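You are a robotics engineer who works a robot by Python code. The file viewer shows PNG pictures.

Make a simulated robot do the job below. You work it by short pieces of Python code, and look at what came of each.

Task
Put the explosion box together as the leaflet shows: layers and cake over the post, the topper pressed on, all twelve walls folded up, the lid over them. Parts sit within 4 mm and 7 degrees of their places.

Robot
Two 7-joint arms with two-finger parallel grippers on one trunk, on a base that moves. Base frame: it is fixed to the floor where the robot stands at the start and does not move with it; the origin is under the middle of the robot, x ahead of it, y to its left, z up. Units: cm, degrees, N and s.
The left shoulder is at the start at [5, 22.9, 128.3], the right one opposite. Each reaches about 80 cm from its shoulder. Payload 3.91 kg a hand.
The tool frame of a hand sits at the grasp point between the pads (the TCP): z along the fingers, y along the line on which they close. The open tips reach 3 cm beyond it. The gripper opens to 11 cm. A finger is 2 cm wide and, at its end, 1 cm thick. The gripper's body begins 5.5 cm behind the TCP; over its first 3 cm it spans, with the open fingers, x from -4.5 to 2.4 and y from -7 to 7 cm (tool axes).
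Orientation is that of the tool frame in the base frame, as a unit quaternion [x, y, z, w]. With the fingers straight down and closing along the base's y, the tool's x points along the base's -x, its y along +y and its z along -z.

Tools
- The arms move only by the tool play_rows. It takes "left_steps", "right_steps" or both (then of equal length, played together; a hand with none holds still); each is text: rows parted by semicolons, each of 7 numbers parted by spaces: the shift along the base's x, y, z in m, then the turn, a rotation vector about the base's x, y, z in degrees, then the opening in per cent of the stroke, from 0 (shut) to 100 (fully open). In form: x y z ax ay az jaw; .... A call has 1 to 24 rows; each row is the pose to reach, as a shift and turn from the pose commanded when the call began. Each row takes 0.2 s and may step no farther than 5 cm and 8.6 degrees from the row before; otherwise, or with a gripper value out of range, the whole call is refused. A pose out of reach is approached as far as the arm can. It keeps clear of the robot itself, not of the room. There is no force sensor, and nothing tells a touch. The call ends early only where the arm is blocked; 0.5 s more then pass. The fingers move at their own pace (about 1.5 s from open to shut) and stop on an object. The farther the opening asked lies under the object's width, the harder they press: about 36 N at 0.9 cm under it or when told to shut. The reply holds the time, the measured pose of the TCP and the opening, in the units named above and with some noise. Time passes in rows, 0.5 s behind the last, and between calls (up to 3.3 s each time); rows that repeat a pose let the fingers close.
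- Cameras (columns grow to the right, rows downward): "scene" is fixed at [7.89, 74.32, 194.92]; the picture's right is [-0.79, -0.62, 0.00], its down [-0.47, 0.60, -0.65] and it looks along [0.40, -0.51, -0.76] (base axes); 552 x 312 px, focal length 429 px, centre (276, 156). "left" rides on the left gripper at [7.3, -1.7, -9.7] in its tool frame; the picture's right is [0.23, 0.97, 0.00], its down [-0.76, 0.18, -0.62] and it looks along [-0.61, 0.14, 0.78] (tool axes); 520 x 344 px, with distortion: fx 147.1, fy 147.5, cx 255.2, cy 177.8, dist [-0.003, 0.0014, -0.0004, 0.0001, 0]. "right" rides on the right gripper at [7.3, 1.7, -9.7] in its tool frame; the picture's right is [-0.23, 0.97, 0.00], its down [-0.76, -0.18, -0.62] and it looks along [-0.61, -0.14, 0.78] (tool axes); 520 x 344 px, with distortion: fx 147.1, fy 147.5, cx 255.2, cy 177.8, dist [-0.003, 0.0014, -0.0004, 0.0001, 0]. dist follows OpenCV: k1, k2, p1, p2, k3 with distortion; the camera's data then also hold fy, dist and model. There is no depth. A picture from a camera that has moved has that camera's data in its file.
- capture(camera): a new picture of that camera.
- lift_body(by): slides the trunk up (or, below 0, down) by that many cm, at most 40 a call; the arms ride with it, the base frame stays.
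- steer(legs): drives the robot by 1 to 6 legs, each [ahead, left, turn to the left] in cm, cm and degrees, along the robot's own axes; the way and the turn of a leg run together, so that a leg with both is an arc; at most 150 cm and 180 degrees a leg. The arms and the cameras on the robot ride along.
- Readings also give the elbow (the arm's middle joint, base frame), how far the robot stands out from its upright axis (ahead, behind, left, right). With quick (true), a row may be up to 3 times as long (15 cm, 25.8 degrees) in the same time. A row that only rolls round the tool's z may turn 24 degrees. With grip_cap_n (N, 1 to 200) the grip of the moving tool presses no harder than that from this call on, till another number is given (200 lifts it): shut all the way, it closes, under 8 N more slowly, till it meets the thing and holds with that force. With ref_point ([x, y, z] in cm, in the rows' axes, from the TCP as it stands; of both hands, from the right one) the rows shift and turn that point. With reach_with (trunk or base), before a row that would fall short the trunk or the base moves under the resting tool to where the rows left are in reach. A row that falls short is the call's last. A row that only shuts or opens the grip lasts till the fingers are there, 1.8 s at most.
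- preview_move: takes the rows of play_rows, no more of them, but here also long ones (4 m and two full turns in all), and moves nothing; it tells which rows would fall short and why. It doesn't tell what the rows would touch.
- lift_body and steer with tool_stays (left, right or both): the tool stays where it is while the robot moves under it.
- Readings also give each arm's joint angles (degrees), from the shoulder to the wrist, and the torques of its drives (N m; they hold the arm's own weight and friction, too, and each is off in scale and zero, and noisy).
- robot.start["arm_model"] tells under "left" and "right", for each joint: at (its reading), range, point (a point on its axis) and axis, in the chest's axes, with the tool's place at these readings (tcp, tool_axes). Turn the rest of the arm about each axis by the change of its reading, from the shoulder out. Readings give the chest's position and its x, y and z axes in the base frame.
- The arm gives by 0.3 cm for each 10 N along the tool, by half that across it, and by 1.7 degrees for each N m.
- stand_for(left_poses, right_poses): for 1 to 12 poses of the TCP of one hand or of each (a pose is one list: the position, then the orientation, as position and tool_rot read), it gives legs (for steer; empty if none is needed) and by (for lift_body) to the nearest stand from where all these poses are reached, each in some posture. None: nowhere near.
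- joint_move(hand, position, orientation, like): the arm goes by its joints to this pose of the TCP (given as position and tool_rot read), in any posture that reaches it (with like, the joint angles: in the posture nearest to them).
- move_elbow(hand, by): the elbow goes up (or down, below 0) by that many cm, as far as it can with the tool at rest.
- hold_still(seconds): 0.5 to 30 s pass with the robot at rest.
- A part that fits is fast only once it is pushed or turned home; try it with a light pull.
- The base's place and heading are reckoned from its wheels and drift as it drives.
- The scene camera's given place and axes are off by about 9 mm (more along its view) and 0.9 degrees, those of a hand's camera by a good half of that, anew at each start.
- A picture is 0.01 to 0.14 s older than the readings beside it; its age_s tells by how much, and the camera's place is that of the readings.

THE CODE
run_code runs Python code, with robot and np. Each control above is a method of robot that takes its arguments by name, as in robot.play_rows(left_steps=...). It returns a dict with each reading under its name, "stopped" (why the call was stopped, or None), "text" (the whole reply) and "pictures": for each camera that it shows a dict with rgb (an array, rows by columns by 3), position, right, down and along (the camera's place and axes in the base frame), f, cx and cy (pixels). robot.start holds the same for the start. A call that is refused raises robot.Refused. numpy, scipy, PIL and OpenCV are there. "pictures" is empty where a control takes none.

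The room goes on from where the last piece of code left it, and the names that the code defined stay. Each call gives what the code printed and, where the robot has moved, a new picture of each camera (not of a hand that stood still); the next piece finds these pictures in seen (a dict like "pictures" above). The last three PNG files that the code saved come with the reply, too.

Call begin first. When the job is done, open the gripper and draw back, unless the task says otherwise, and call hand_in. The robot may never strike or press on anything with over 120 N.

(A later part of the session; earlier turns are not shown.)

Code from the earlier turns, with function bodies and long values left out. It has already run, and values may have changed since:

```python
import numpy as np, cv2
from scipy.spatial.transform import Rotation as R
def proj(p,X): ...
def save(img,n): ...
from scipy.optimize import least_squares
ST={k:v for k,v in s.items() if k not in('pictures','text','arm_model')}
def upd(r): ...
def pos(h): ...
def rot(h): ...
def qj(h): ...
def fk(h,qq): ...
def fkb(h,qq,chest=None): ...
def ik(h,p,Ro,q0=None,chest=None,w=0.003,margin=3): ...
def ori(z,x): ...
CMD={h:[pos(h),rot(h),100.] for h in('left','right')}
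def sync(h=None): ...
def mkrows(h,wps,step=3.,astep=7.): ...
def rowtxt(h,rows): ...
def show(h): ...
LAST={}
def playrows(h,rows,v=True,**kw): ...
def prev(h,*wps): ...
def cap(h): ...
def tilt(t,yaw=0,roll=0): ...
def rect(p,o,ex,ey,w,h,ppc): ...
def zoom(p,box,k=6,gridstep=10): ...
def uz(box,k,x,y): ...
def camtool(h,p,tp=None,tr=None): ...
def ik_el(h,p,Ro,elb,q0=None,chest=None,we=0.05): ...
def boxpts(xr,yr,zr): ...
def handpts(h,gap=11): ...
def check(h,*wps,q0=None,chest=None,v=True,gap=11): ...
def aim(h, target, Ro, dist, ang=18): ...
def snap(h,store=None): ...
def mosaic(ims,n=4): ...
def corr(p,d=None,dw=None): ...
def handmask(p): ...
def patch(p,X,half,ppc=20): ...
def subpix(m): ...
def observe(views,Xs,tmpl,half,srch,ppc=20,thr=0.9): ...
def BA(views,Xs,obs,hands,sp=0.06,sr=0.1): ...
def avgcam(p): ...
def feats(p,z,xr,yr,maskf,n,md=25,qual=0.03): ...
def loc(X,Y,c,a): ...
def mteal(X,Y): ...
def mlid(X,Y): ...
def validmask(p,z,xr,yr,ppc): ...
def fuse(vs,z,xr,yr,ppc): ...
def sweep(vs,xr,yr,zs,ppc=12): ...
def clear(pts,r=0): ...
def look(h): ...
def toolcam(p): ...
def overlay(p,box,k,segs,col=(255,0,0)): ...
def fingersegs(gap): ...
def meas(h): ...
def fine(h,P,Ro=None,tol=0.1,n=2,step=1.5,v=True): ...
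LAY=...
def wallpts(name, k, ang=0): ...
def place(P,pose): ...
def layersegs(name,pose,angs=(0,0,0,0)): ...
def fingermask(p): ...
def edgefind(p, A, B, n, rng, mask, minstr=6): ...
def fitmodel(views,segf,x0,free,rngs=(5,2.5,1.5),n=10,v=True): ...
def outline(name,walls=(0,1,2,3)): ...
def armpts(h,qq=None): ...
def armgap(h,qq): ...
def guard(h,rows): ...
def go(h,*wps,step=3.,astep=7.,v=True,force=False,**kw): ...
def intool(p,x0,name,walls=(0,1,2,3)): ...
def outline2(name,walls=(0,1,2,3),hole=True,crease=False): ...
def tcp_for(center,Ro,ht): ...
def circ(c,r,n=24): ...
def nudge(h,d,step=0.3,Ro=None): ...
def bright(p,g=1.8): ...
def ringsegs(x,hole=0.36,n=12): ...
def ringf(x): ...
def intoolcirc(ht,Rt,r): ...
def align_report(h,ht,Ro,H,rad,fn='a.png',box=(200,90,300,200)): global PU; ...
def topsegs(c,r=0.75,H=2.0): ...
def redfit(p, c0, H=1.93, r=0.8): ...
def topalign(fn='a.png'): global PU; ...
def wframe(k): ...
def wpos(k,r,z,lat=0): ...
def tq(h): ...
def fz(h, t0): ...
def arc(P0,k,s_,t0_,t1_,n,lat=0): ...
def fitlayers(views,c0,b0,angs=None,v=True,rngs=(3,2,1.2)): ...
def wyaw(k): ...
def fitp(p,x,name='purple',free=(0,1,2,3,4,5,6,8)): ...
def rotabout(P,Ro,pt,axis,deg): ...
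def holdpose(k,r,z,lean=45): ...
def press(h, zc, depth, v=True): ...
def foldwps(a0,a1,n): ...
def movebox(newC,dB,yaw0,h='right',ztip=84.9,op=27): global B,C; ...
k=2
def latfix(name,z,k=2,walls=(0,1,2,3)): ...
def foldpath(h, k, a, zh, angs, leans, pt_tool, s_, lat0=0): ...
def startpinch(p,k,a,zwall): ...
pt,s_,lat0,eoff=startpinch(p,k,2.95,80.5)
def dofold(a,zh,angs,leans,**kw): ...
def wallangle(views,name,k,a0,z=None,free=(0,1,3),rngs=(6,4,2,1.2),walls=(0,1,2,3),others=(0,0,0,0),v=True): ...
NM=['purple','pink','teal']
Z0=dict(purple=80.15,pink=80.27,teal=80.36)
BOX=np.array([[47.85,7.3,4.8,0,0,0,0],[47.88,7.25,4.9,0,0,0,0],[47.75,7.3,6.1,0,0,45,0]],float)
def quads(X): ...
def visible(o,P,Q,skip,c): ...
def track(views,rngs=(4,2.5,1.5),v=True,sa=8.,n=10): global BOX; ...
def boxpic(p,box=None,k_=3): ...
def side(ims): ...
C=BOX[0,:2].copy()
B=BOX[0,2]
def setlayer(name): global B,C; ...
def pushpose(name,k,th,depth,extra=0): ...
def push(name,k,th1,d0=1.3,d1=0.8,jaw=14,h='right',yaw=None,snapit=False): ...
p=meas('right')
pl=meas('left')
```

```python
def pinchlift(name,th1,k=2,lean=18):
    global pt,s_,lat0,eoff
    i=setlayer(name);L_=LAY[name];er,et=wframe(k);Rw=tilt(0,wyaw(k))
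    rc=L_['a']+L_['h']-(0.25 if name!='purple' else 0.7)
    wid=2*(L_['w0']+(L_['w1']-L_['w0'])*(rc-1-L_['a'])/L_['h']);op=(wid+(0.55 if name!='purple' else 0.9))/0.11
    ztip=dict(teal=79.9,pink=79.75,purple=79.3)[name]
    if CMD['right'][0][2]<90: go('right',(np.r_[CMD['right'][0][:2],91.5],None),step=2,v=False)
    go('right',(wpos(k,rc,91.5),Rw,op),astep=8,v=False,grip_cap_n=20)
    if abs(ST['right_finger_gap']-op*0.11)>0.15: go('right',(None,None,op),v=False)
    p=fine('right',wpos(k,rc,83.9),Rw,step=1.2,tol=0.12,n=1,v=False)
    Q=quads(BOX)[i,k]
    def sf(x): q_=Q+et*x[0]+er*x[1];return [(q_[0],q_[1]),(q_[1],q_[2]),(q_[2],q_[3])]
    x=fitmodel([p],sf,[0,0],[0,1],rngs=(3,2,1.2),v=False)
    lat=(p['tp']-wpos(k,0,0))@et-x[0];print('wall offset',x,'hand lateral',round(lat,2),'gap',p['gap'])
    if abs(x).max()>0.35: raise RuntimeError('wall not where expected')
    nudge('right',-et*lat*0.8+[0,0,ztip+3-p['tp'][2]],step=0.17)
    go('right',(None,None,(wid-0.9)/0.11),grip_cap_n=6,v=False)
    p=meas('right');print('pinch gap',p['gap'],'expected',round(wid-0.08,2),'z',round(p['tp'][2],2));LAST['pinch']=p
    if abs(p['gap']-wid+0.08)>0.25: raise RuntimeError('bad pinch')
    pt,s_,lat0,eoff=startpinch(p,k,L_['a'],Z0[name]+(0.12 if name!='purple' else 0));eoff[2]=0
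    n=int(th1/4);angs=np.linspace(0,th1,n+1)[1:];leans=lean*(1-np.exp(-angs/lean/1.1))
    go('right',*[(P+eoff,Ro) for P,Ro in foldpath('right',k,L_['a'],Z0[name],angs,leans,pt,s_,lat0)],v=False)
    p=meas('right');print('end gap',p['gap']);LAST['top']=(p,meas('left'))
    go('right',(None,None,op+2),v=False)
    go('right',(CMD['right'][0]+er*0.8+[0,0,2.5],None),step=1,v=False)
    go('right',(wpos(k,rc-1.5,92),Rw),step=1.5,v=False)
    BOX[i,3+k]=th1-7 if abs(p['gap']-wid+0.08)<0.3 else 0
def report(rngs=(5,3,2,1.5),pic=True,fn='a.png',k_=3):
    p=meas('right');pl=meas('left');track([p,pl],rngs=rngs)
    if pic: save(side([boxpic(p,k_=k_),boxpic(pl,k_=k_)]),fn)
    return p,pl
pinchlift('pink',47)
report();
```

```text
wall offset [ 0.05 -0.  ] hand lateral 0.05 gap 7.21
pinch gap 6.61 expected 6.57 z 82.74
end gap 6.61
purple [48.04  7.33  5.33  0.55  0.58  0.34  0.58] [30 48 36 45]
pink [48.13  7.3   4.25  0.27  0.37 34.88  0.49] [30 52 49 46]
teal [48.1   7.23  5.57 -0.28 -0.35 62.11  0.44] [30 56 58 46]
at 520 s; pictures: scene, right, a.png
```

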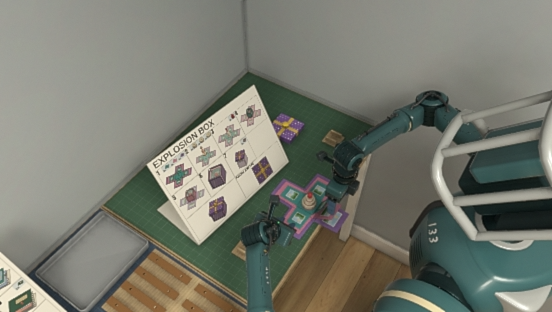

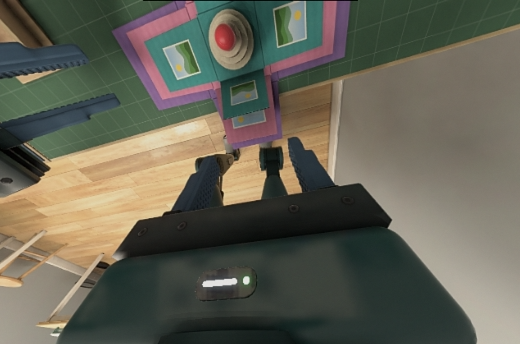

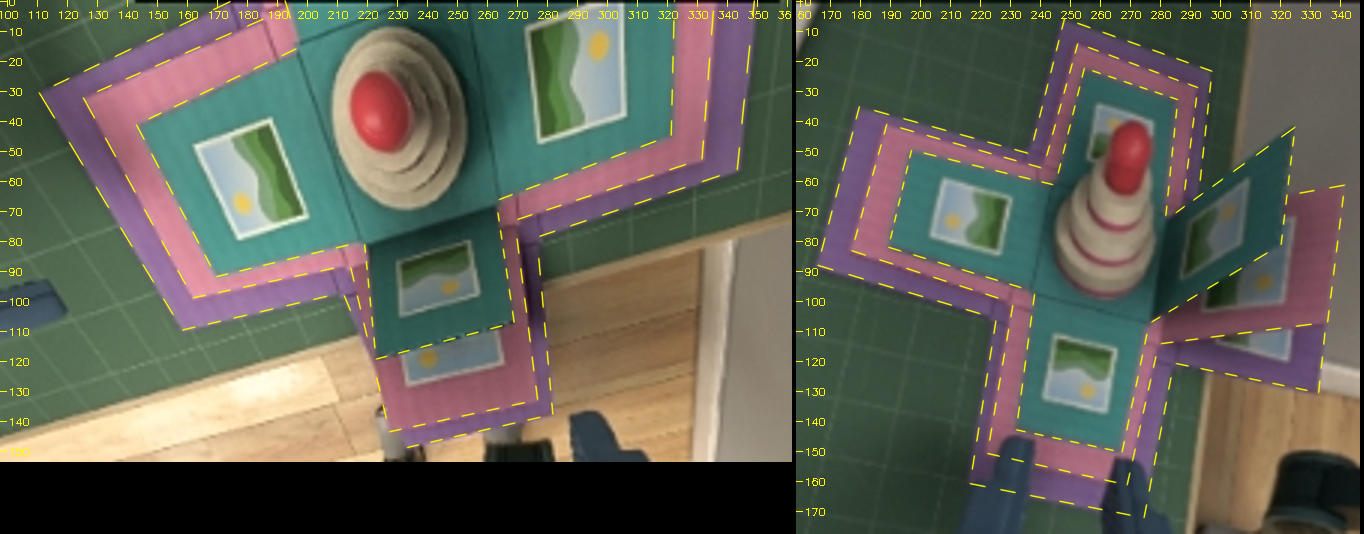

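```python
pinchlift('purple',34,lean=22)
report();
```

```text
wall offset [ 0.1  -0.07] hand lateral -0.15 gap 9.12
pinch gap 8.26 expected 8.16 z 82.36
end gap 8.26
purple [48.47  7.3   5.67  0.52  0.21  9.78  0.46] [30 42 44 44]
pink [48.56  7.27  4.62  0.16  0.03 34.79  0.32] [30 46 49 44]
teal [48.54  7.19  5.95 -0.45 -0.66 61.51  0.26] [30 55 57 44]
at 531 s; pictures: scene, right, a.png
```

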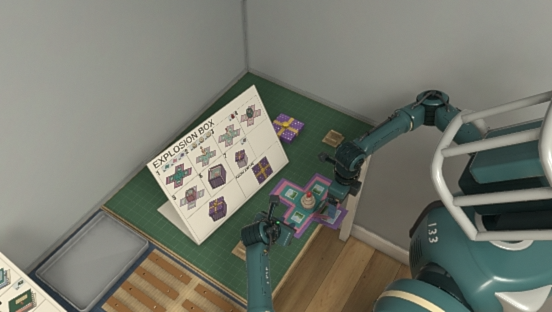

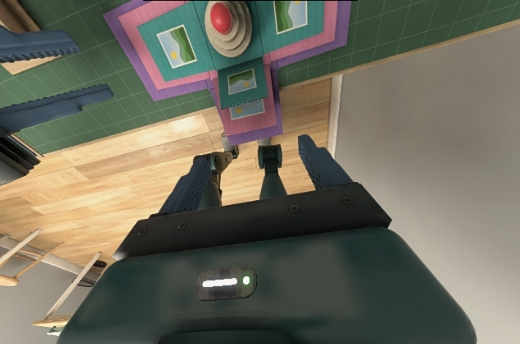

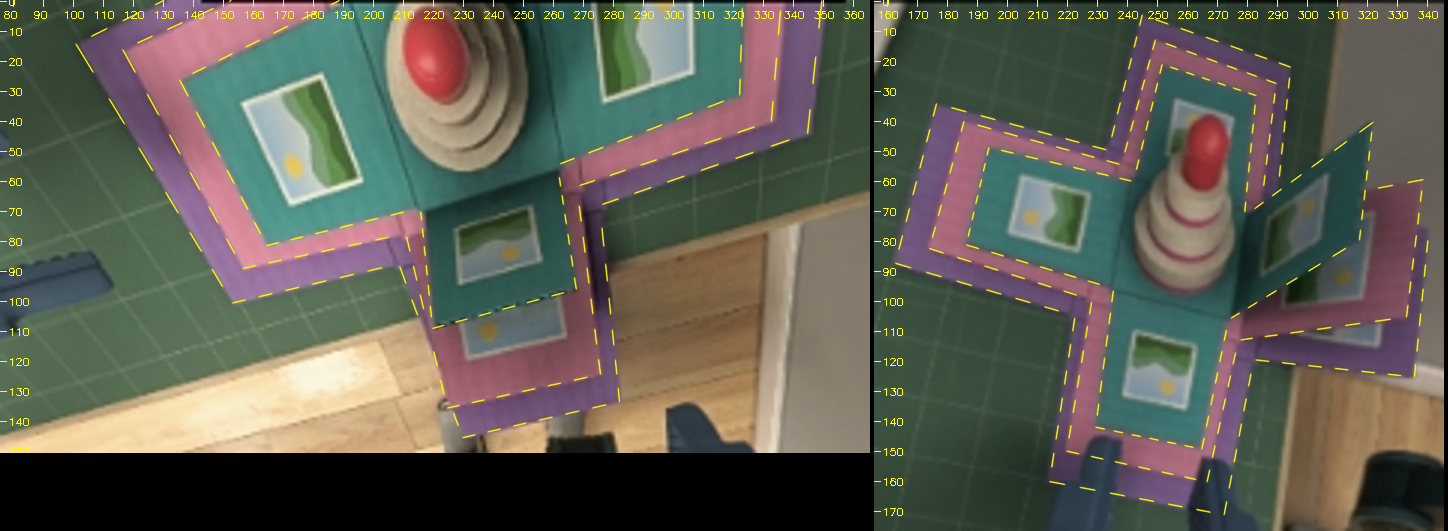

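```python
def purplelift(th1,k=2,l0=-12,extra=5,F=8):
    name='purple';i=setlayer(name);L_=LAY[name];er,et=wframe(k);th0=max(0,BOX[i,3+k]);sp=6.0
    wid=2*(L_['w0']+(L_['w1']-L_['w0'])*sp/L_['h']);op=(wid+0.9)/0.11;ptl=np.array([1.0,0,2.3])
    P,Ro=foldpath('right',k,L_['a'],Z0[name],[th0],[l0],ptl,sp)[0]
    if CMD['right'][0][2]<90: go('right',(np.r_[CMD['right'][0][:2],91.5],None),step=2,v=False)
    go('right',(np.r_[P[:2],91.5],Ro,op),astep=8,v=False,grip_cap_n=20)
    if abs(ST['right_finger_gap']-op*0.11)>0.15: go('right',(None,None,op),v=False)
    p=fine('right',P+[0,0,1.8],Ro,step=1.2,tol=0.12,n=1,v=False)
    Q=quads(BOX)[i,k]
    def sf(x): q_=Q+et*x[0]+er*x[1];return [(q_[0],q_[1]),(q_[1],q_[2]),(q_[2],q_[3])]
    x=fitmodel([p],sf,[0,0],[0,1],rngs=(3,2,1.2),v=False)
    lat=(p['tp']-wpos(k,0,0))@et-x[0];print('wall offset',x,'hand lateral',round(lat,2),'gap',p['gap'])
    if abs(x).max()>0.4: raise RuntimeError('wall not where expected')
    nudge('right',-et*lat*0.8+[0,0,P[2]-p['tp'][2]],step=0.4)
    go('right',(None,None,(wid-0.9)/0.11),grip_cap_n=F,v=False)
    p=meas('right');print('pinch gap',p['gap'],'expected',round(wid,2))
    if abs(p['gap']-wid)>0.3: raise RuntimeError('bad pinch')
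    eo=CMD['right'][0]-P
    n=int((th1-th0)/3);angs=np.linspace(th0,th1,n+1)[1:];leans=l0+(angs-th0)+extra*np.minimum(1,(angs-th0)/10)
    go('right',*[(P_+eo,R_) for P_,R_ in foldpath('right',k,L_['a'],Z0[name],angs,leans,ptl,sp)],v=False)
    p=meas('right');print('end gap',p['gap'],'lean',leans[-1]);LAST['top']=(p,meas('left'))
    go('right',(None,None,op+2),v=False)
    go('right',(CMD['right'][0]+er*0.8+[0,0,2.5],None),step=1,v=False)
    go('right',(wpos(k,8,92),tilt(0,wyaw(k))),step=1.5,v=False)
    BOX[i,3+k]=th1-12
purplelift(33,l0=-8)
report();
```

```text
wall offset [0.07 0.02] hand lateral -0.1 gap 9.16
pinch gap 8.22 expected 8.25
end gap 8.22 lean 20.21746725550165
purple [48.66  7.25  6.09  0.32  0.73 22.66  0.43] [30 49 43 47]
pink [48.76  7.22  5.05  0.01  0.59 35.26  0.26] [31 52 46 48]
teal [48.73  7.14  6.33 -0.61 -0.17 62.19  0.17] [32 56 55 53]
at 541 s; pictures: scene, right, a.png
```

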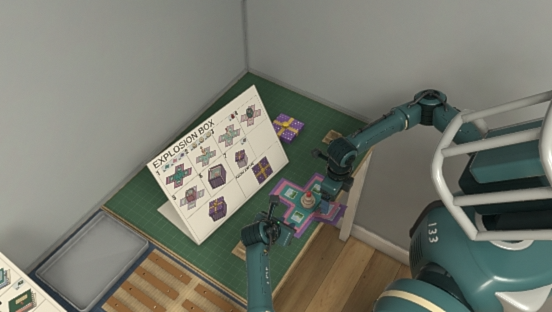

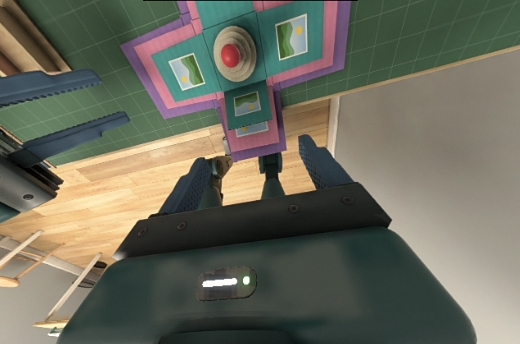

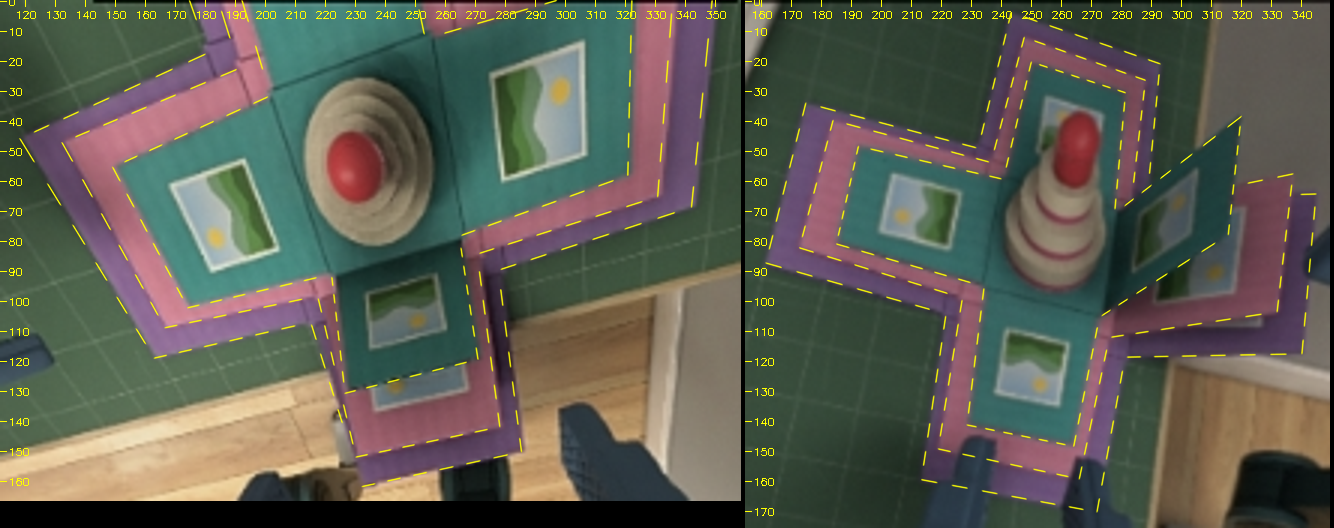

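```python
nudge('left',[0,2,1],step=2)
def movebox(newC,dB,yaw0,h='right',ztip=84.9,op=26):
    global BOX
    c=BOX[0,:2].copy();Ro=tilt(0,yaw0)
    go(h,([c[0],c[1],92],Ro,op),astep=8,v=False,grip_cap_n=20)
    if abs(ST[h+'_finger_gap']-op*0.11)>0.3: go(h,(None,None,op),v=False)
    p=fine(h,[c[0],c[1],ztip+3],Ro,step=0.8,v=False,n=1,tol=0.15)
    go(h,(None,None,0),grip_cap_n=12,v=False);print('topper gap',ST[h+'_finger_gap'])
    if abs(ST[h+'_finger_gap']-1.55)>0.2: raise RuntimeError('bad grip')
    P=CMD[h][0].copy();dz=np.array([0,0,0.4]);d=np.r_[np.array(newC)-c,0]
    go(h,(P+dz,None),step=0.12,v=False)
    n=max(4,int(abs(dB)/4)+3,int(np.linalg.norm(d)/0.3));u=(1-np.cos(np.linspace(0,np.pi,n+1)[1:]))/2
    rows=[(P+dz+d*t,tilt(0,yaw0+dB*t),0) for t in u]
    bad=guard(h,rows)
    if bad: print(bad);raise RuntimeError('guard')
    playrows(h,rows,v=False)
    go(h,(P+d,None),step=0.12,v=False)
    go(h,(None,None,op),v=False)
    nudge(h,[0,0,4.5],step=1.5)
    BOX[:,:2]+=d[:2];BOX[:,2]+=dB
    while BOX[0,2]>45: BOX[:,2]-=90;BOX[:,3:]=np.roll(BOX[:,3:],1,axis=1)
    while BOX[0,2]<-45: BOX[:,2]+=90;BOX[:,3:]=np.roll(BOX[:,3:],-1,axis=1)
movebox([47.9,7.2],90,96)
report();
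```

```text
topper gap 1.56
purple [47.97  7.15  5.9  -0.04  0.66  0.41 23.69] [55 50 38 35]
pink [47.98  7.25  4.91 -0.03  0.51  0.44 34.79] [60 52 38 38]
teal [48.06  7.19  6.13 -0.79 -0.38 -0.6  63.23] [60 56 45 47]
at 557 s; pictures: scene, right, left, a.png
```

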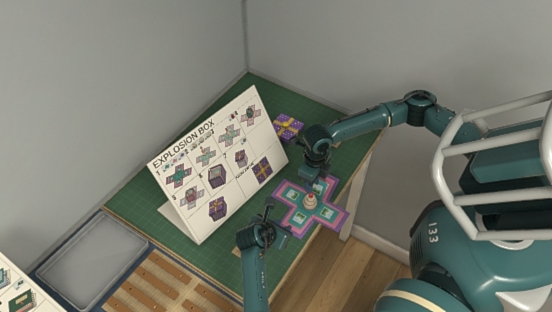

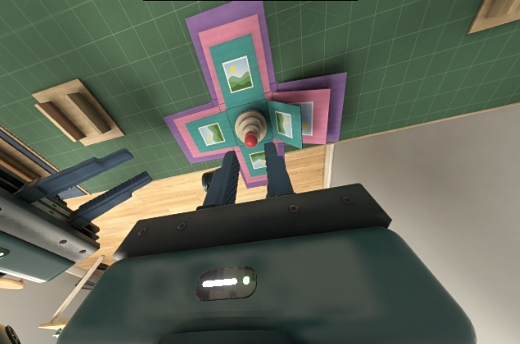

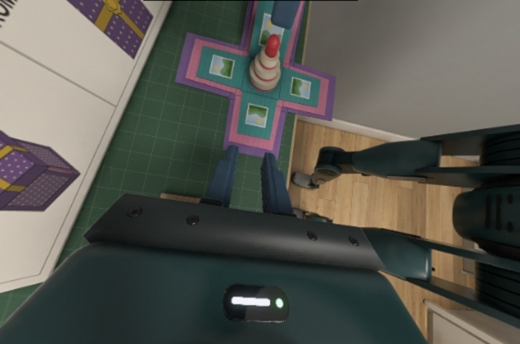

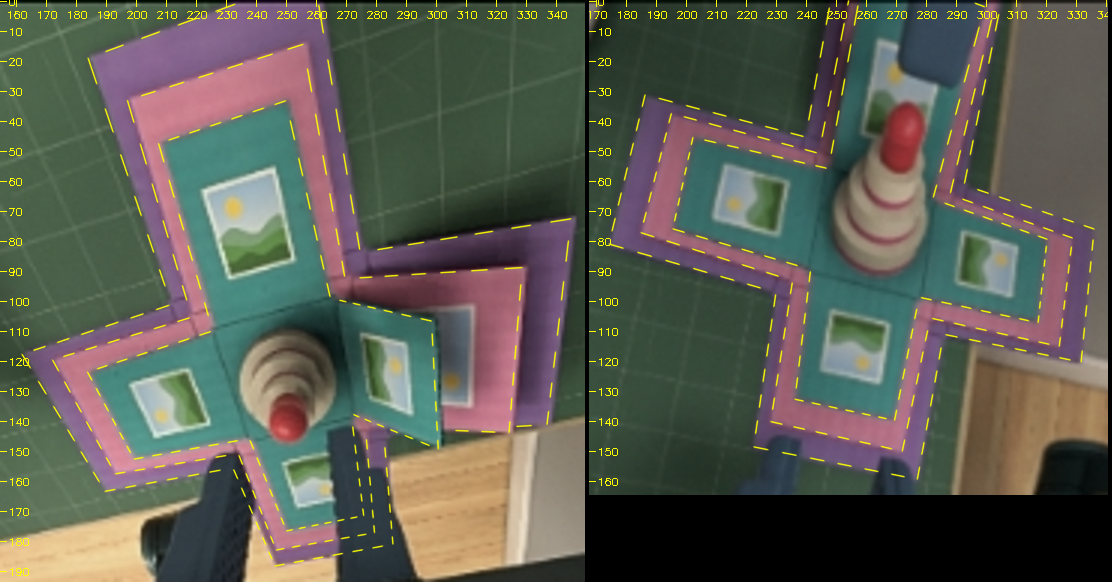

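```python
pinchlift('teal',48,lean=24)
report(pic=False);
if 25<BOX[2,5]<55:
    push('teal',2,70);report();
```

```text
wall offset [0.16 0.11] hand lateral -0.24 gap 5.64
pinch gap 5.02 expected 5.04 z 82.82
end gap 5.01
purple [47.76  7.09  7.19  0.31 -3.36 -3.61 17.37] [23 33 28 20]
pink [47.96  7.11  4.36  3.65 -2.45  1.64 40.37] [21 53 43 13]
teal [48.39  7.17  6.49 -4.05 -1.35 33.67 63.  ] [ 5 35 29 28]
end radial err 0.21
purple [47.81  7.08  7.17  0.04 -3.85 -3.48 19.64] [22 35 25 18]
pink [47.94  7.    3.8   1.17 -1.91  0.8  41.02] [23 53 34 19]
teal [ 47.93   7.11   7.02  -4.97 118.91  62.53  62.19] [ 8 25 30 26]
at 578 s; pictures: scene, right, a.png
```

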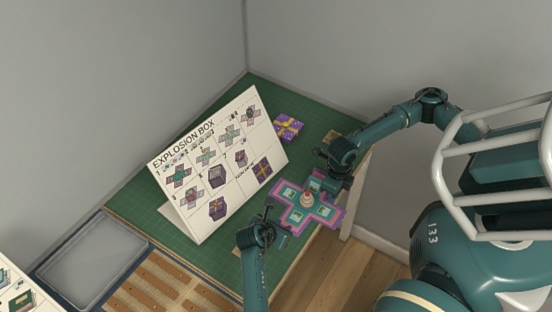

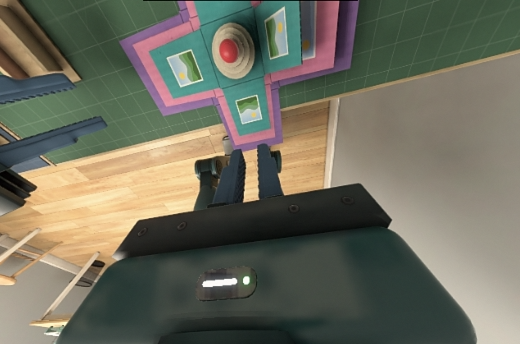

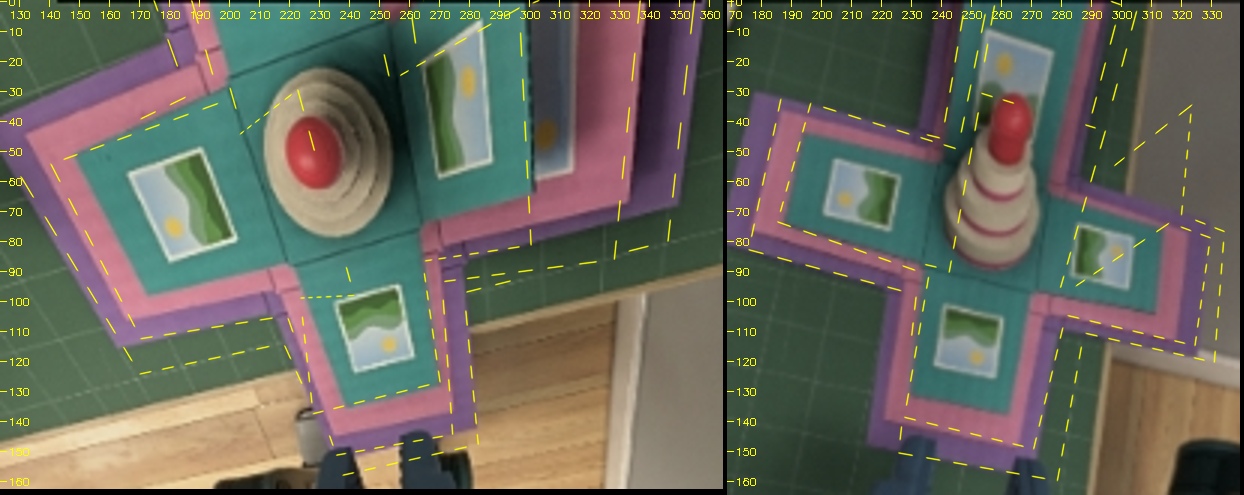

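```python
p,pl=LAST['top']
save(side([zoom(p,(130,0,380,200),3),zoom(pl,(170,0,370,170),3)]),'b.png')
BOX=np.array([[49.2,7.2,6,0,0,0,23],[49.2,7.25,5,0,0,0,35],[49.2,7.2,6,0,0,0,63]],float)
report(rngs=(4,3,2,1.5));
```

```text
purple [49.13  7.26  6.47 -0.06  0.92  0.57 25.5 ] [30 53 52 30]
pink [49.12  7.37  5.47  0.03  0.54  0.7  33.12] [31 55 51 29]
teal [49.24  7.31  6.81 -0.68 -0.33  0.78 62.6 ] [32 60 60 37]
at 578 s; pictures: b.png, a.png
```

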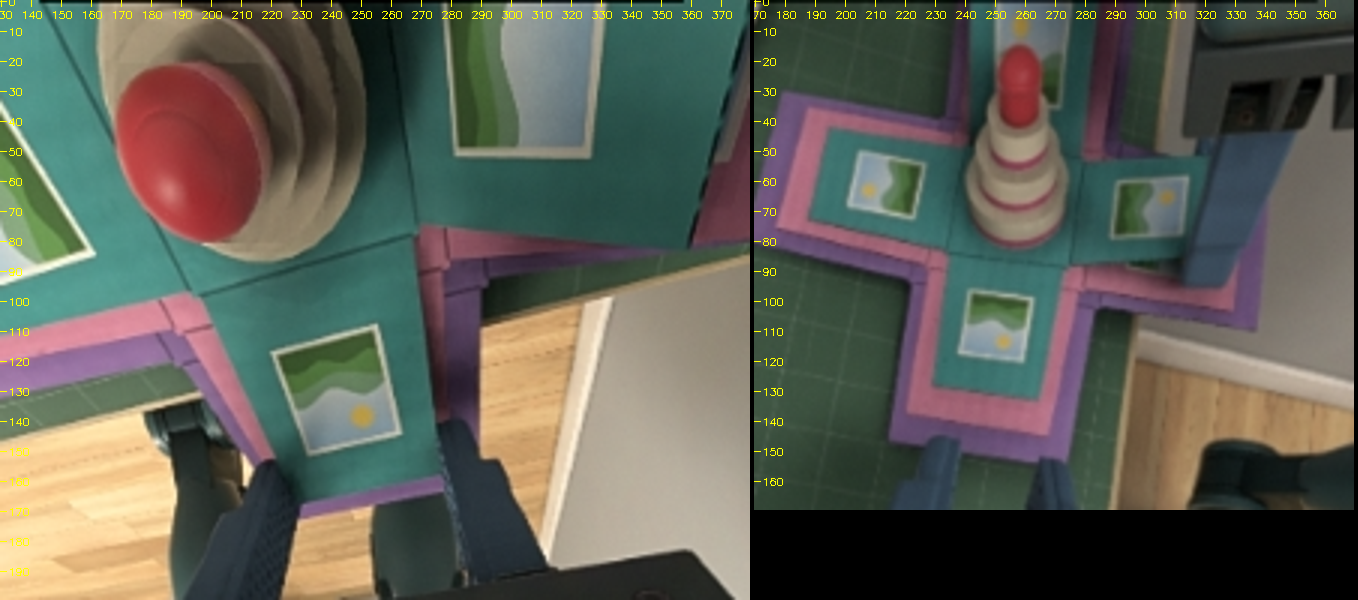

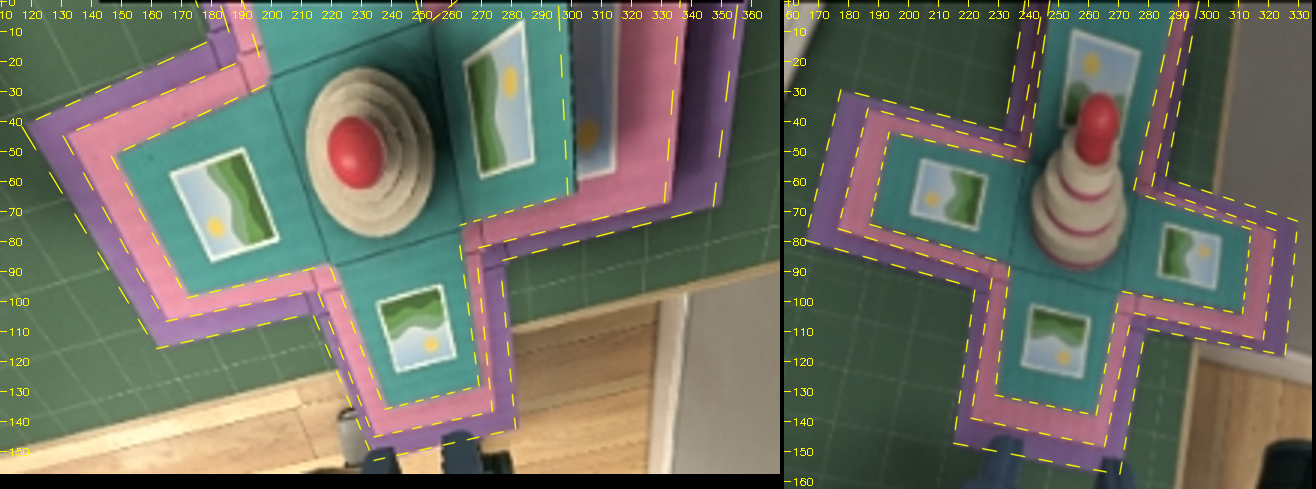

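```python
def edgescore(p,P,T,G):
    uv=proj(p,P);d=proj(p,P+0.05*T)-uv;d/=np.linalg.norm(d,axis=1)[:,None]+1e-9
    ok=(uv[:,0]>3)&(uv[:,0]<516)&(uv[:,1]>3)&(uv[:,1]<340)&(((P-p['position'])@p['along'])>1)
    u=np.clip(np.round(uv).astype(int),0,[519,343]);gx,gy,m=G
    g=np.linalg.norm(-gx[u[:,1],u[:,0]]*d[:,1:2]+gy[u[:,1],u[:,0]]*d[:,0:1],axis=1)
    ok&=m[u[:,1],u[:,0]]==0
    return np.minimum(g,8)[ok]
def grads(p):
    im=cv2.GaussianBlur(p['rgb'].astype(np.float32),(0,0),1.0)
    return cv2.Sobel(im,cv2.CV_32F,1,0)/8,cv2.Sobel(im,cv2.CV_32F,0,1)/8,fingermask(p)
def samples(X,p,sel):
    Q=quads(X);Ps=[];Ts=[]
    for i,kk in sel:
        for j in range(3):
            A,B_=Q[i,kk,j],Q[i,kk,j+1];P=A+np.linspace(.08,.92,10)[:,None]*(B_-A);ok=visible(p['position'],P,Q,(i,kk),X[0,:2])
            Ps.append(P[ok]);Ts.append(np.tile((B_-A)/np.linalg.norm(B_-A),(ok.sum(),1)))
    return np.vstack(Ps),np.vstack(Ts)
def coarse(views,wall=None,span=2.0,arange=(0,100)):
    G=[grads(p) for p in views];sel=[(i,kk) for i in range(3) for kk in range(4) if (i,kk)!=wall]
    S_=[samples(BOX,p,sel) for p in views];best=(-1,);c=np.r_[BOX[0,:2],0]
    for dy_ in(-4,-2,0,2,4):
        Rz=R.from_euler('z',dy_,degrees=True).as_matrix()
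        S2=[((P-c)@Rz.T+c,T@Rz.T) for P,T in S_]
        for dx in np.arange(-span,span+.01,0.2):
            for dy in np.arange(-span/2,span/2+.01,0.2):
                sc_=np.concatenate([edgescore(p,P+[dx,dy,0],T,g) for p,(P,T),g in zip(views,S2,G)]).mean()
                if sc_>best[0]: best=(sc_,dx,dy,dy_)
    BOX[:,0]+=best[1];BOX[:,1]+=best[2];BOX[:,2]+=best[3];msg='coarse %s'%np.round(best,2)
    if wall:
        res=[]
        for a in np.arange(arange[0],arange[1],2.):
            X=BOX.copy();X[wall[0],3+wall[1]]=a
            e=np.concatenate([edgescore(p,*samples(X,p,[wall]),g) for p,g in zip(views,G)]);res.append((e.sum()/(len(e)+6),a))
        res.sort(reverse=True);BOX[wall[0],3+wall[1]]=res[0][1];msg+=' angles %s'%np.round(res[:3],1).tolist()
    print(msg)
def report(wall=None,arange=(0,100),pic=True,fn='a.png',k_=3):
    p=meas('right');pl=meas('left');coarse([p,pl],wall,arange=arange);track([p,pl],rngs=(3,2,1.5),sa=3)
    if pic: save(side([boxpic(p,k_=k_),boxpic(pl,k_=k_)]),fn)
    return p,pl
def rigidlift(name,th1,k=2,l0=-8,extra=5,F=7):
    i=setlayer(name);L_=LAY[name];er,et=wframe(k);th0=max(0,BOX[i,3+k]);flat=th0<5
    if flat: th0=0
    sp=L_['h']-(1.25 if name!='purple' else 1.8)
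    wid=2*(L_['w0']+(L_['w1']-L_['w0'])*sp/L_['h']);op=(wid+(0.6 if flat and name!='purple' else 0.9))/0.11
    ptl=np.array([1.0,0,2.5 if flat and name!='purple' else 2.3])
    P,Ro=foldpath('right',k,L_['a'],Z0[name],[th0],[l0],ptl,sp)[0]
    if CMD['right'][0][2]<90: go('right',(np.r_[CMD['right'][0][:2],91.5],None),step=2,v=False)
    go('right',(np.r_[P[:2],91.5],Ro,op),astep=8,v=False,grip_cap_n=20)
    if abs(ST['right_finger_gap']-op*0.11)>0.15: go('right',(None,None,op),v=False)
    p=fine('right',P+[0,0,1.4],Ro,step=1.2,tol=0.12,n=1,v=False)
    Q=quads(BOX)[i,k]
    def sf(x): q_=Q+et*x[0]+er*x[1];return [(q_[0],q_[1]),(q_[1],q_[2]),(q_[2],q_[3])]
    x=fitmodel([p],sf,[0,0],[0,1],rngs=(3,2,1.2),v=False)
    lat=(p['tp']-wpos(k,0,0))@et-x[0];print(name,'wall offset',x,'hand lateral',round(lat,2),'gap',p['gap'])
    if abs(x).max()>0.4: raise RuntimeError('wall not where expected')
    nudge('right',-et*lat*0.8+[0,0,P[2]-p['tp'][2]],step=0.2)
    go('right',(None,None,(wid-0.9)/0.11),grip_cap_n=F,v=False)
    p=meas('right');print('pinch gap',p['gap'],'expected',round(wid-0.05,2),'dz',round(p['tp'][2]-P[2],2))
    if abs(p['gap']-wid+0.05)>0.3: raise RuntimeError('bad pinch')
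    eo=CMD['right'][0]-P
    if flat and name!='purple': eo[2]-=0.15
    n=int((th1-th0)/3);angs=np.linspace(th0,th1,n+1)[1:];leans=np.minimum(27,l0+(angs-th0)+extra*np.minimum(1,(angs-th0)/10))
    go('right',*[(P_+eo,R_) for P_,R_ in foldpath('right',k,L_['a'],Z0[name],angs,leans,ptl,sp)],v=False)
    p=meas('right');print('end gap',p['gap'],'lean',round(leans[-1]));LAST['top']=(p,meas('left'))
    go('right',(None,None,op+2),v=False)
    go('right',(CMD['right'][0]+er*0.8+[0,0,2.5],None),step=1,v=False)
    go('right',(wpos(k,7,92),tilt(0,wyaw(k))),step=1.5,v=False)
    BOX[i,3+k]=th1-10
    return (i,k)
movebox([47.9,7.2],-0.5,180)
report(pic=False)
w=rigidlift('teal',32)
report(w,(0,45));
```

```text
topper gap 1.54
coarse [ 7.9  0.2 -0.   0. ]
purple [48.05  7.17  6.03 -0.08  0.62  0.25 23.97] [56 45 39 36]
pink [48.03  7.27  5.03 -0.04  0.52  0.48 34.19] [60 50 39 39]
teal [48.13  7.2   6.34 -0.75 -0.44  0.34 62.9 ] [60 54 42 49]
teal wall offset [-0.01  0.09] hand lateral 0.11 gap 5.75
pinch gap 5.04 expected 5.07 dz 0.01
end gap 5.04 lean 27
coarse [ 7.86  0.2  -0.    0.  ] angles [[7.3, 18.0], [7.3, 16.0], [7.2, 14.0]]
purple [48.2   7.3   5.72 -0.11  1.09  0.24 26.59] [32 52 47 32]
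pink [48.14  7.41  4.75  0.01  0.81  0.54 33.5 ] [33 56 44 31]
teal [48.3   7.34  5.83 -0.77  0.01 19.25 62.72] [36 60 60 49]
at 599 s; pictures: scene, right, a.png
```

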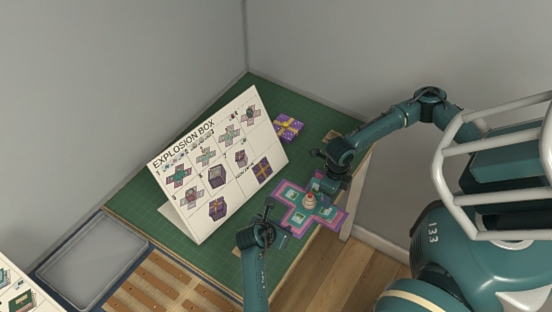

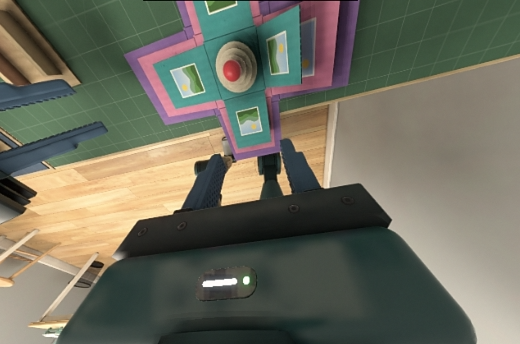

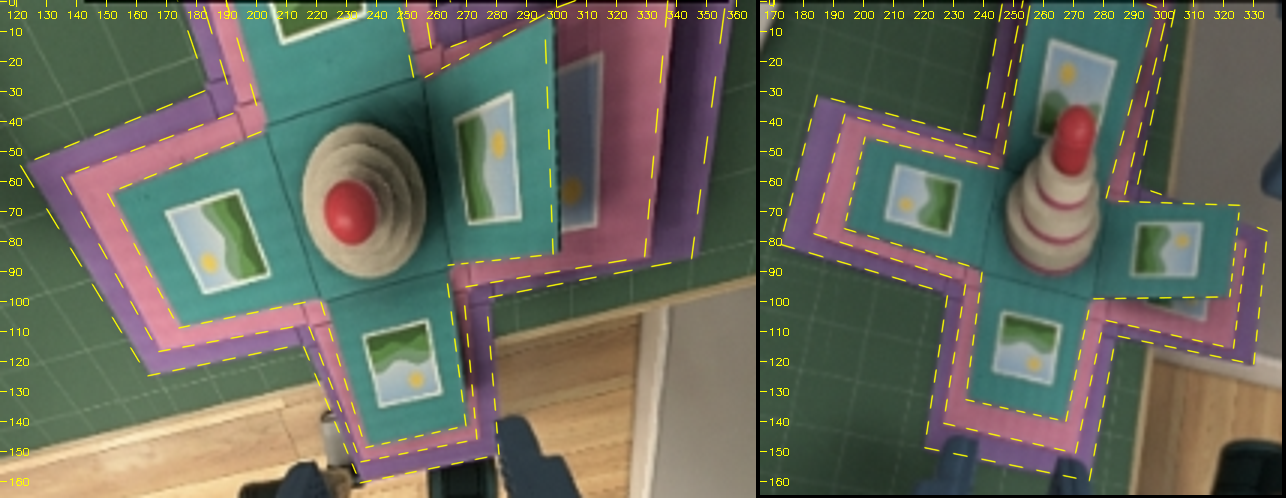

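```python
push('teal',2,70,d0=1.7,d1=0.7)
report((2,2),(10,80));
```

```text
end radial err 0.11
coarse [ 7.94  0.4  -0.    0.  ] angles [[7.1, 58.0], [7.1, 60.0], [6.8, 56.0]]
purple [48.57  7.31  5.74  0.33  1.29  0.64 26.07] [30 52 41 29]
pink [48.5   7.42  4.74  0.35  0.92  0.77 33.63] [32 55 39 30]
teal [48.68  7.35  5.8  -0.4   0.09 59.32 62.83] [33 60 57 43]
at 611 s; pictures: scene, right, a.png
```

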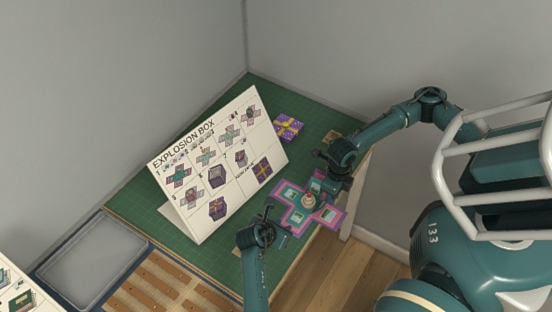

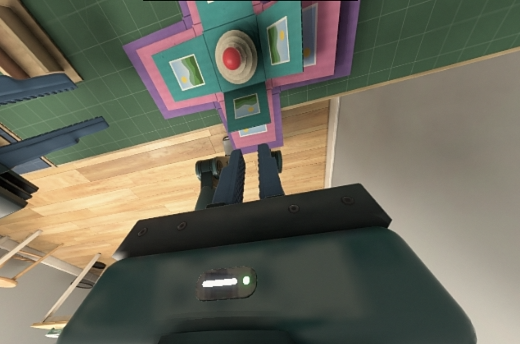

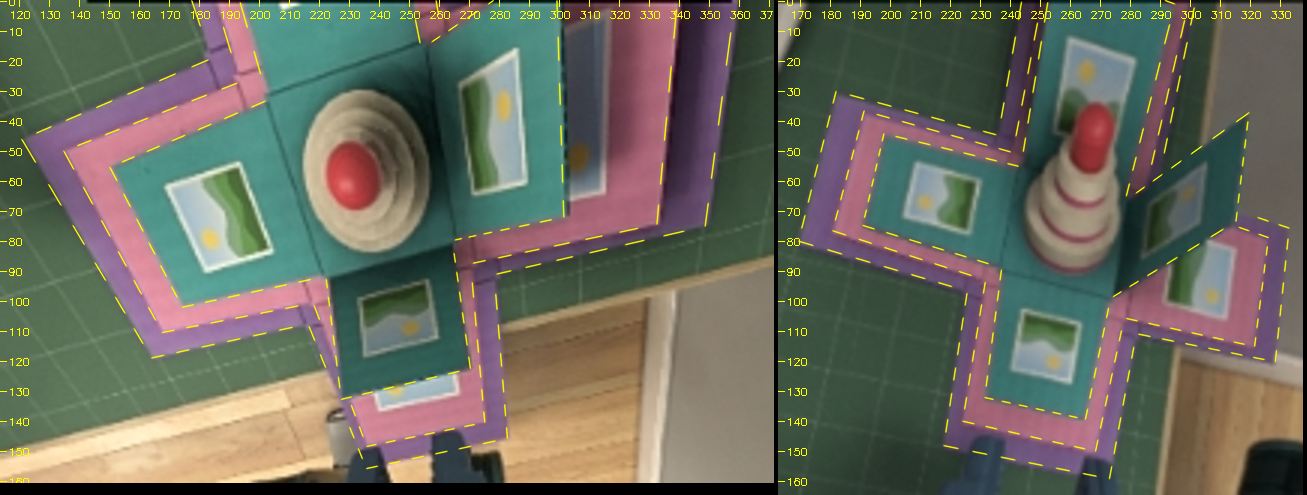

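```python
def need(w,lo,hi):
    a=BOX[w[0],3+w[1]]
    if not lo<a<hi: raise RuntimeError('wall %s at %.0f'%(w,a))
w=rigidlift('pink',33);report(w,(0,45),pic=False);need(w,12,30)
push('pink',2,47,d0=1.7,d1=1.0);report(w,(10,55),pic=False);need(w,30,45)
w=rigidlift('purple',34,l0=-12,F=8);report(w,(0,34));
```

```text
pink wall offset [0.19 0.08] hand lateral -0.23 gap 7.21
pinch gap 6.56 expected 6.6 dz 0.03
end gap 6.6 lean 27
coarse [ 7.89  0.2  -0.    0.  ] angles [[7.1, 20.0], [7.0, 22.0], [7.0, 24.0]]
purple [48.71  7.38  6.02  0.13  1.31  0.4  25.05] [32 52 34 32]
pink [48.7   7.47  4.75  0.29  0.79 22.79 33.65] [33 56 38 34]
teal [48.82  7.39  5.71 -0.39  0.03 58.79 62.94] [35 60 57 47]
end radial err 0.09
coarse [ 7.84 -0.   -0.2   0.  ] angles [[6.6, 36.0], [6.6, 38.0], [6.4, 34.0]]
purple [48.77  7.14  6.19  0.23  0.43  0.3  25.74] [30 43 37 24]
pink [48.79  7.2   4.9   0.05  0.38 37.11 34.81] [30 47 50 26]
teal [48.91  7.13  5.85 -0.64 -0.46 58.33 63.1 ] [30 55 56 29]
purple wall offset [0.08 0.05] hand lateral 0.04 gap 9.12
pinch gap 8.25 expected 8.2 dz 0.05
end gap 8.25 lean 27
coarse [ 7.88 -0.    0.2   0.  ] angles [[6.6, 22.0], [6.5, 24.0], [6.5, 20.0]]
purple [48.76  7.39  6.3  -0.15  0.91 22.5  24.99] [32 52 37 32]
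pink [48.78  7.48  4.98 -0.08  0.54 36.91 34.37] [33 55 49 35]
teal [48.87  7.39  5.85 -0.86 -0.2  59.23 63.07] [36 60 57 48]
at 643 s; pictures: scene, right, a.png
```

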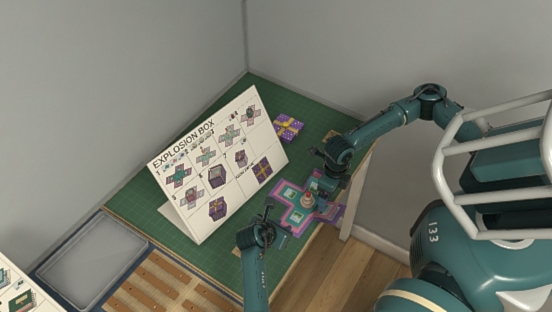

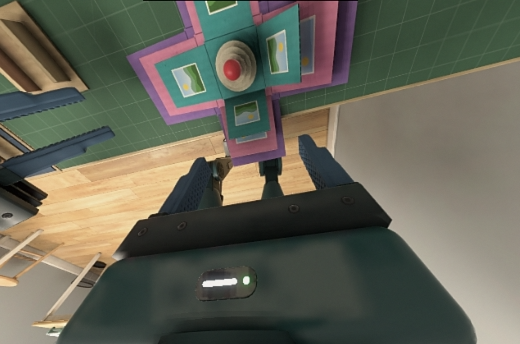

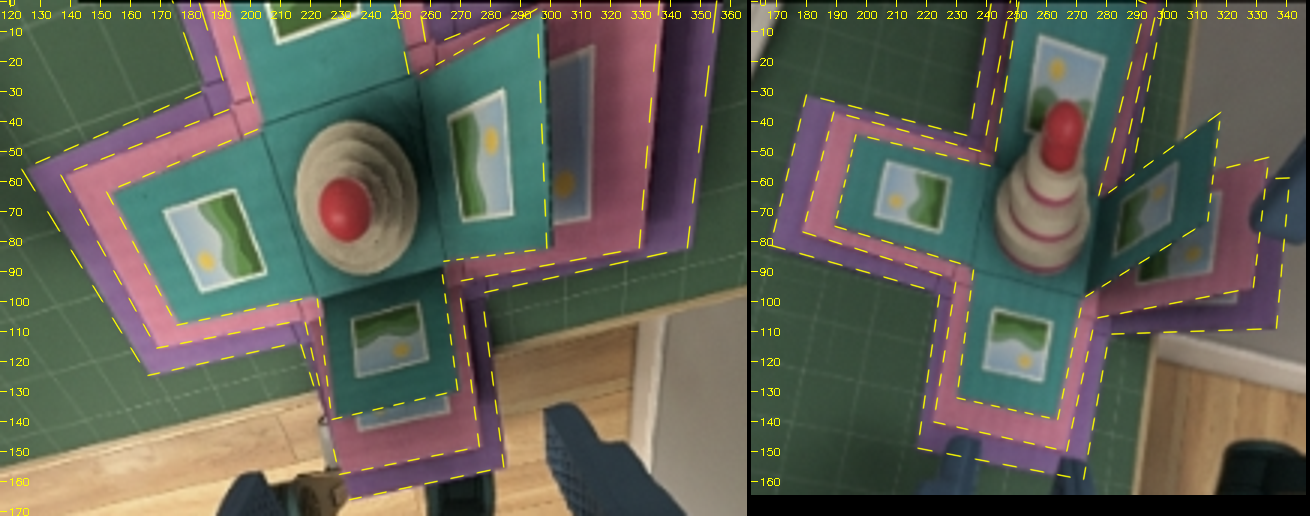

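```python
movebox([47.8,7.2],89.7,96)
report(pic=False)
w=rigidlift('teal',33);report(w,(0,45));
```

```text
topper gap 1.53
coarse [ 6.26  0.2  -0.    0.  ]
purple [48.06  7.24  6.2  27.93  0.2   1.41 24.18] [19 50 18 34]
pink [48.04  7.39  4.84 36.31 -1.05  0.92 33.24] [18 52 14 35]
teal [48.14  7.23  5.75 65.43 -4.19  4.29 63.12] [27 24 16 46]
teal wall offset [0.02 0.25] hand lateral -0.17 gap 5.75
pinch gap 4.27 expected 5.07 dz 0.04
Traceback (most recent call last):
  File "code118", line 4, in <module>
    w=rigidlift('teal',33);report(w,(0,45));
  File "code115", line 60, in rigidlift
    if abs(p['gap']-wid+0.05)>0.3: raise RuntimeError('bad pinch')
                                   ^^^^^^^^^^^^^^^^^^^^^^^^^^^^^^^
RuntimeError: bad pinch
at 665 s; pictures: scene, right
```

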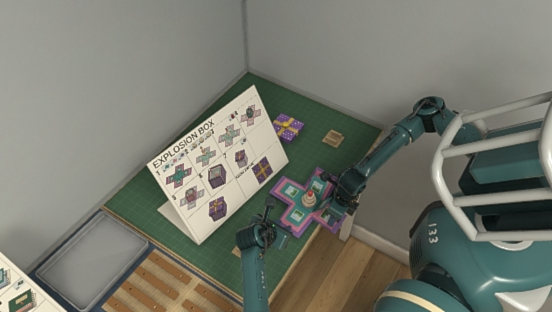

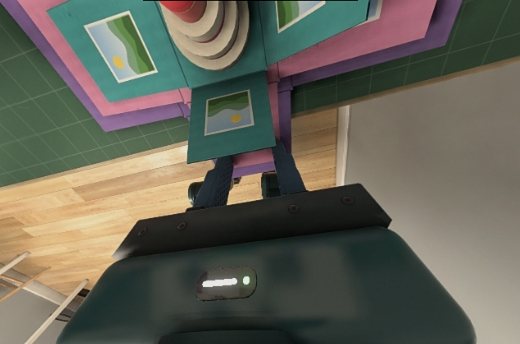

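```python
nudge('right',[-0.3,0,1.2],step=0.3)
go('right',(CMD['right'][0]+[-0.8,0,7.5],None),step=1.2,v=False)
go('right',(wpos(2,7,92),tilt(0,wyaw(2))),v=False)
BOX=np.array([[48.06,7.24,6.2,0,0,0,24],[48.04,7.35,4.9,0,0,0,34],[48.14,7.25,5.8,0,0,59,63]],float)
p,pl=report()
c=BOX[0,:2]
save(overlay(bright(pl,1.3),(235,15,300,95),9,topsegs([c[0],c[1],84.57],0.8,1.93)+[circ([c[0],c[1],84.55],1.21),circ([c[0],c[1],83.18],1.76),circ([c[0],c[1],81.8],2.31)]),'b.png')
```

```text
coarse [ 7.74  0.4  -0.    0.  ]
purple [48.45  7.15  5.37  0.08  1.02  0.56 24.94] [32 52 44 32]
pink [48.5   7.2   3.89  0.19  0.67  0.7  34.09] [32 56 43 41]
teal [48.54  7.19  4.14 -0.44 -0.14 59.15 63.12] [36 60 56 49]
at 669 s; pictures: scene, right, a.png, b.png
```

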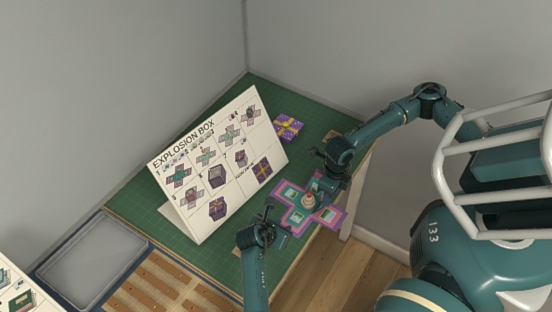

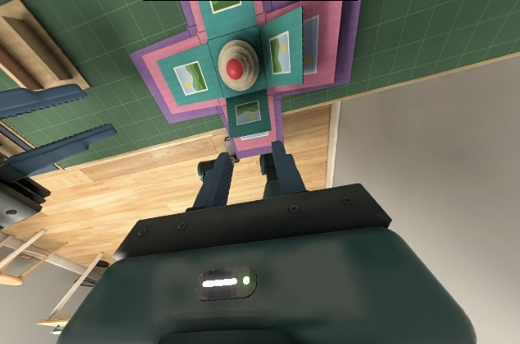

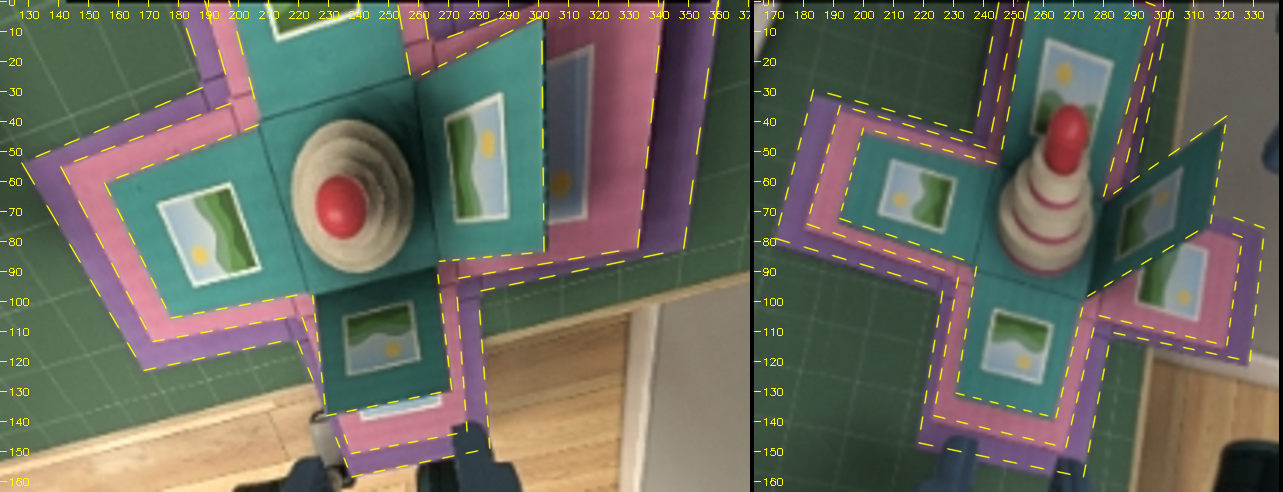

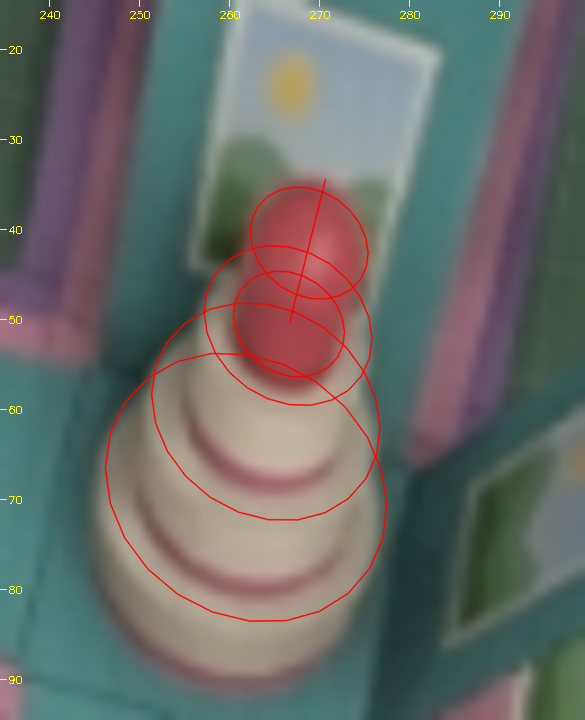

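```python
def basez(pl):
    x=fitmodel([pl],outline('purple',(0,1)),[BOX[0,0],BOX[0,1],80.2,BOX[0,2],0,0],[0,1,2,3],rngs=(4,2,1.2),v=False);return x[:4]
c=BOX[0,:2].copy();Ro=tilt(0,140)
go('right',([c[0],c[1],92],Ro,26),astep=8,v=False,grip_cap_n=20)
go('right',(None,None,26),v=False)
p=fine('right',[c[0],c[1],87.9],Ro,step=0.8,n=2,tol=0.1)
go('right',(None,None,0),grip_cap_n=12)
plA=meas('left')
nudge('right',[0,0,0.45],step=0.1);p=meas('right');print(p['tp'])
plB=meas('left')
save(side([zoom(bright(q_,1.3),(220,15,310,125),6) for q_ in(plA,plB)]),'a.png')
```

```text
right at [48.51  7.14 87.8 ] err [ 0.06 -0.01 -0.1 ] rerr [-0.   -0.    0.23] gap 2.91 elb [32.12, -17.64, 111.93]
right p [48.49  7.24 87.74] err [ 0.04  0.09 -0.16] rerr [-0.07  0.15 -0.13] gap 1.56 q [ 75.   25.4 -91.3  84.1  77.2 -81.1 -79.4] elb [32.12, -17.64, 111.93]
[48.57  7.23 88.41]
at 675 s; pictures: scene, right, a.png
```

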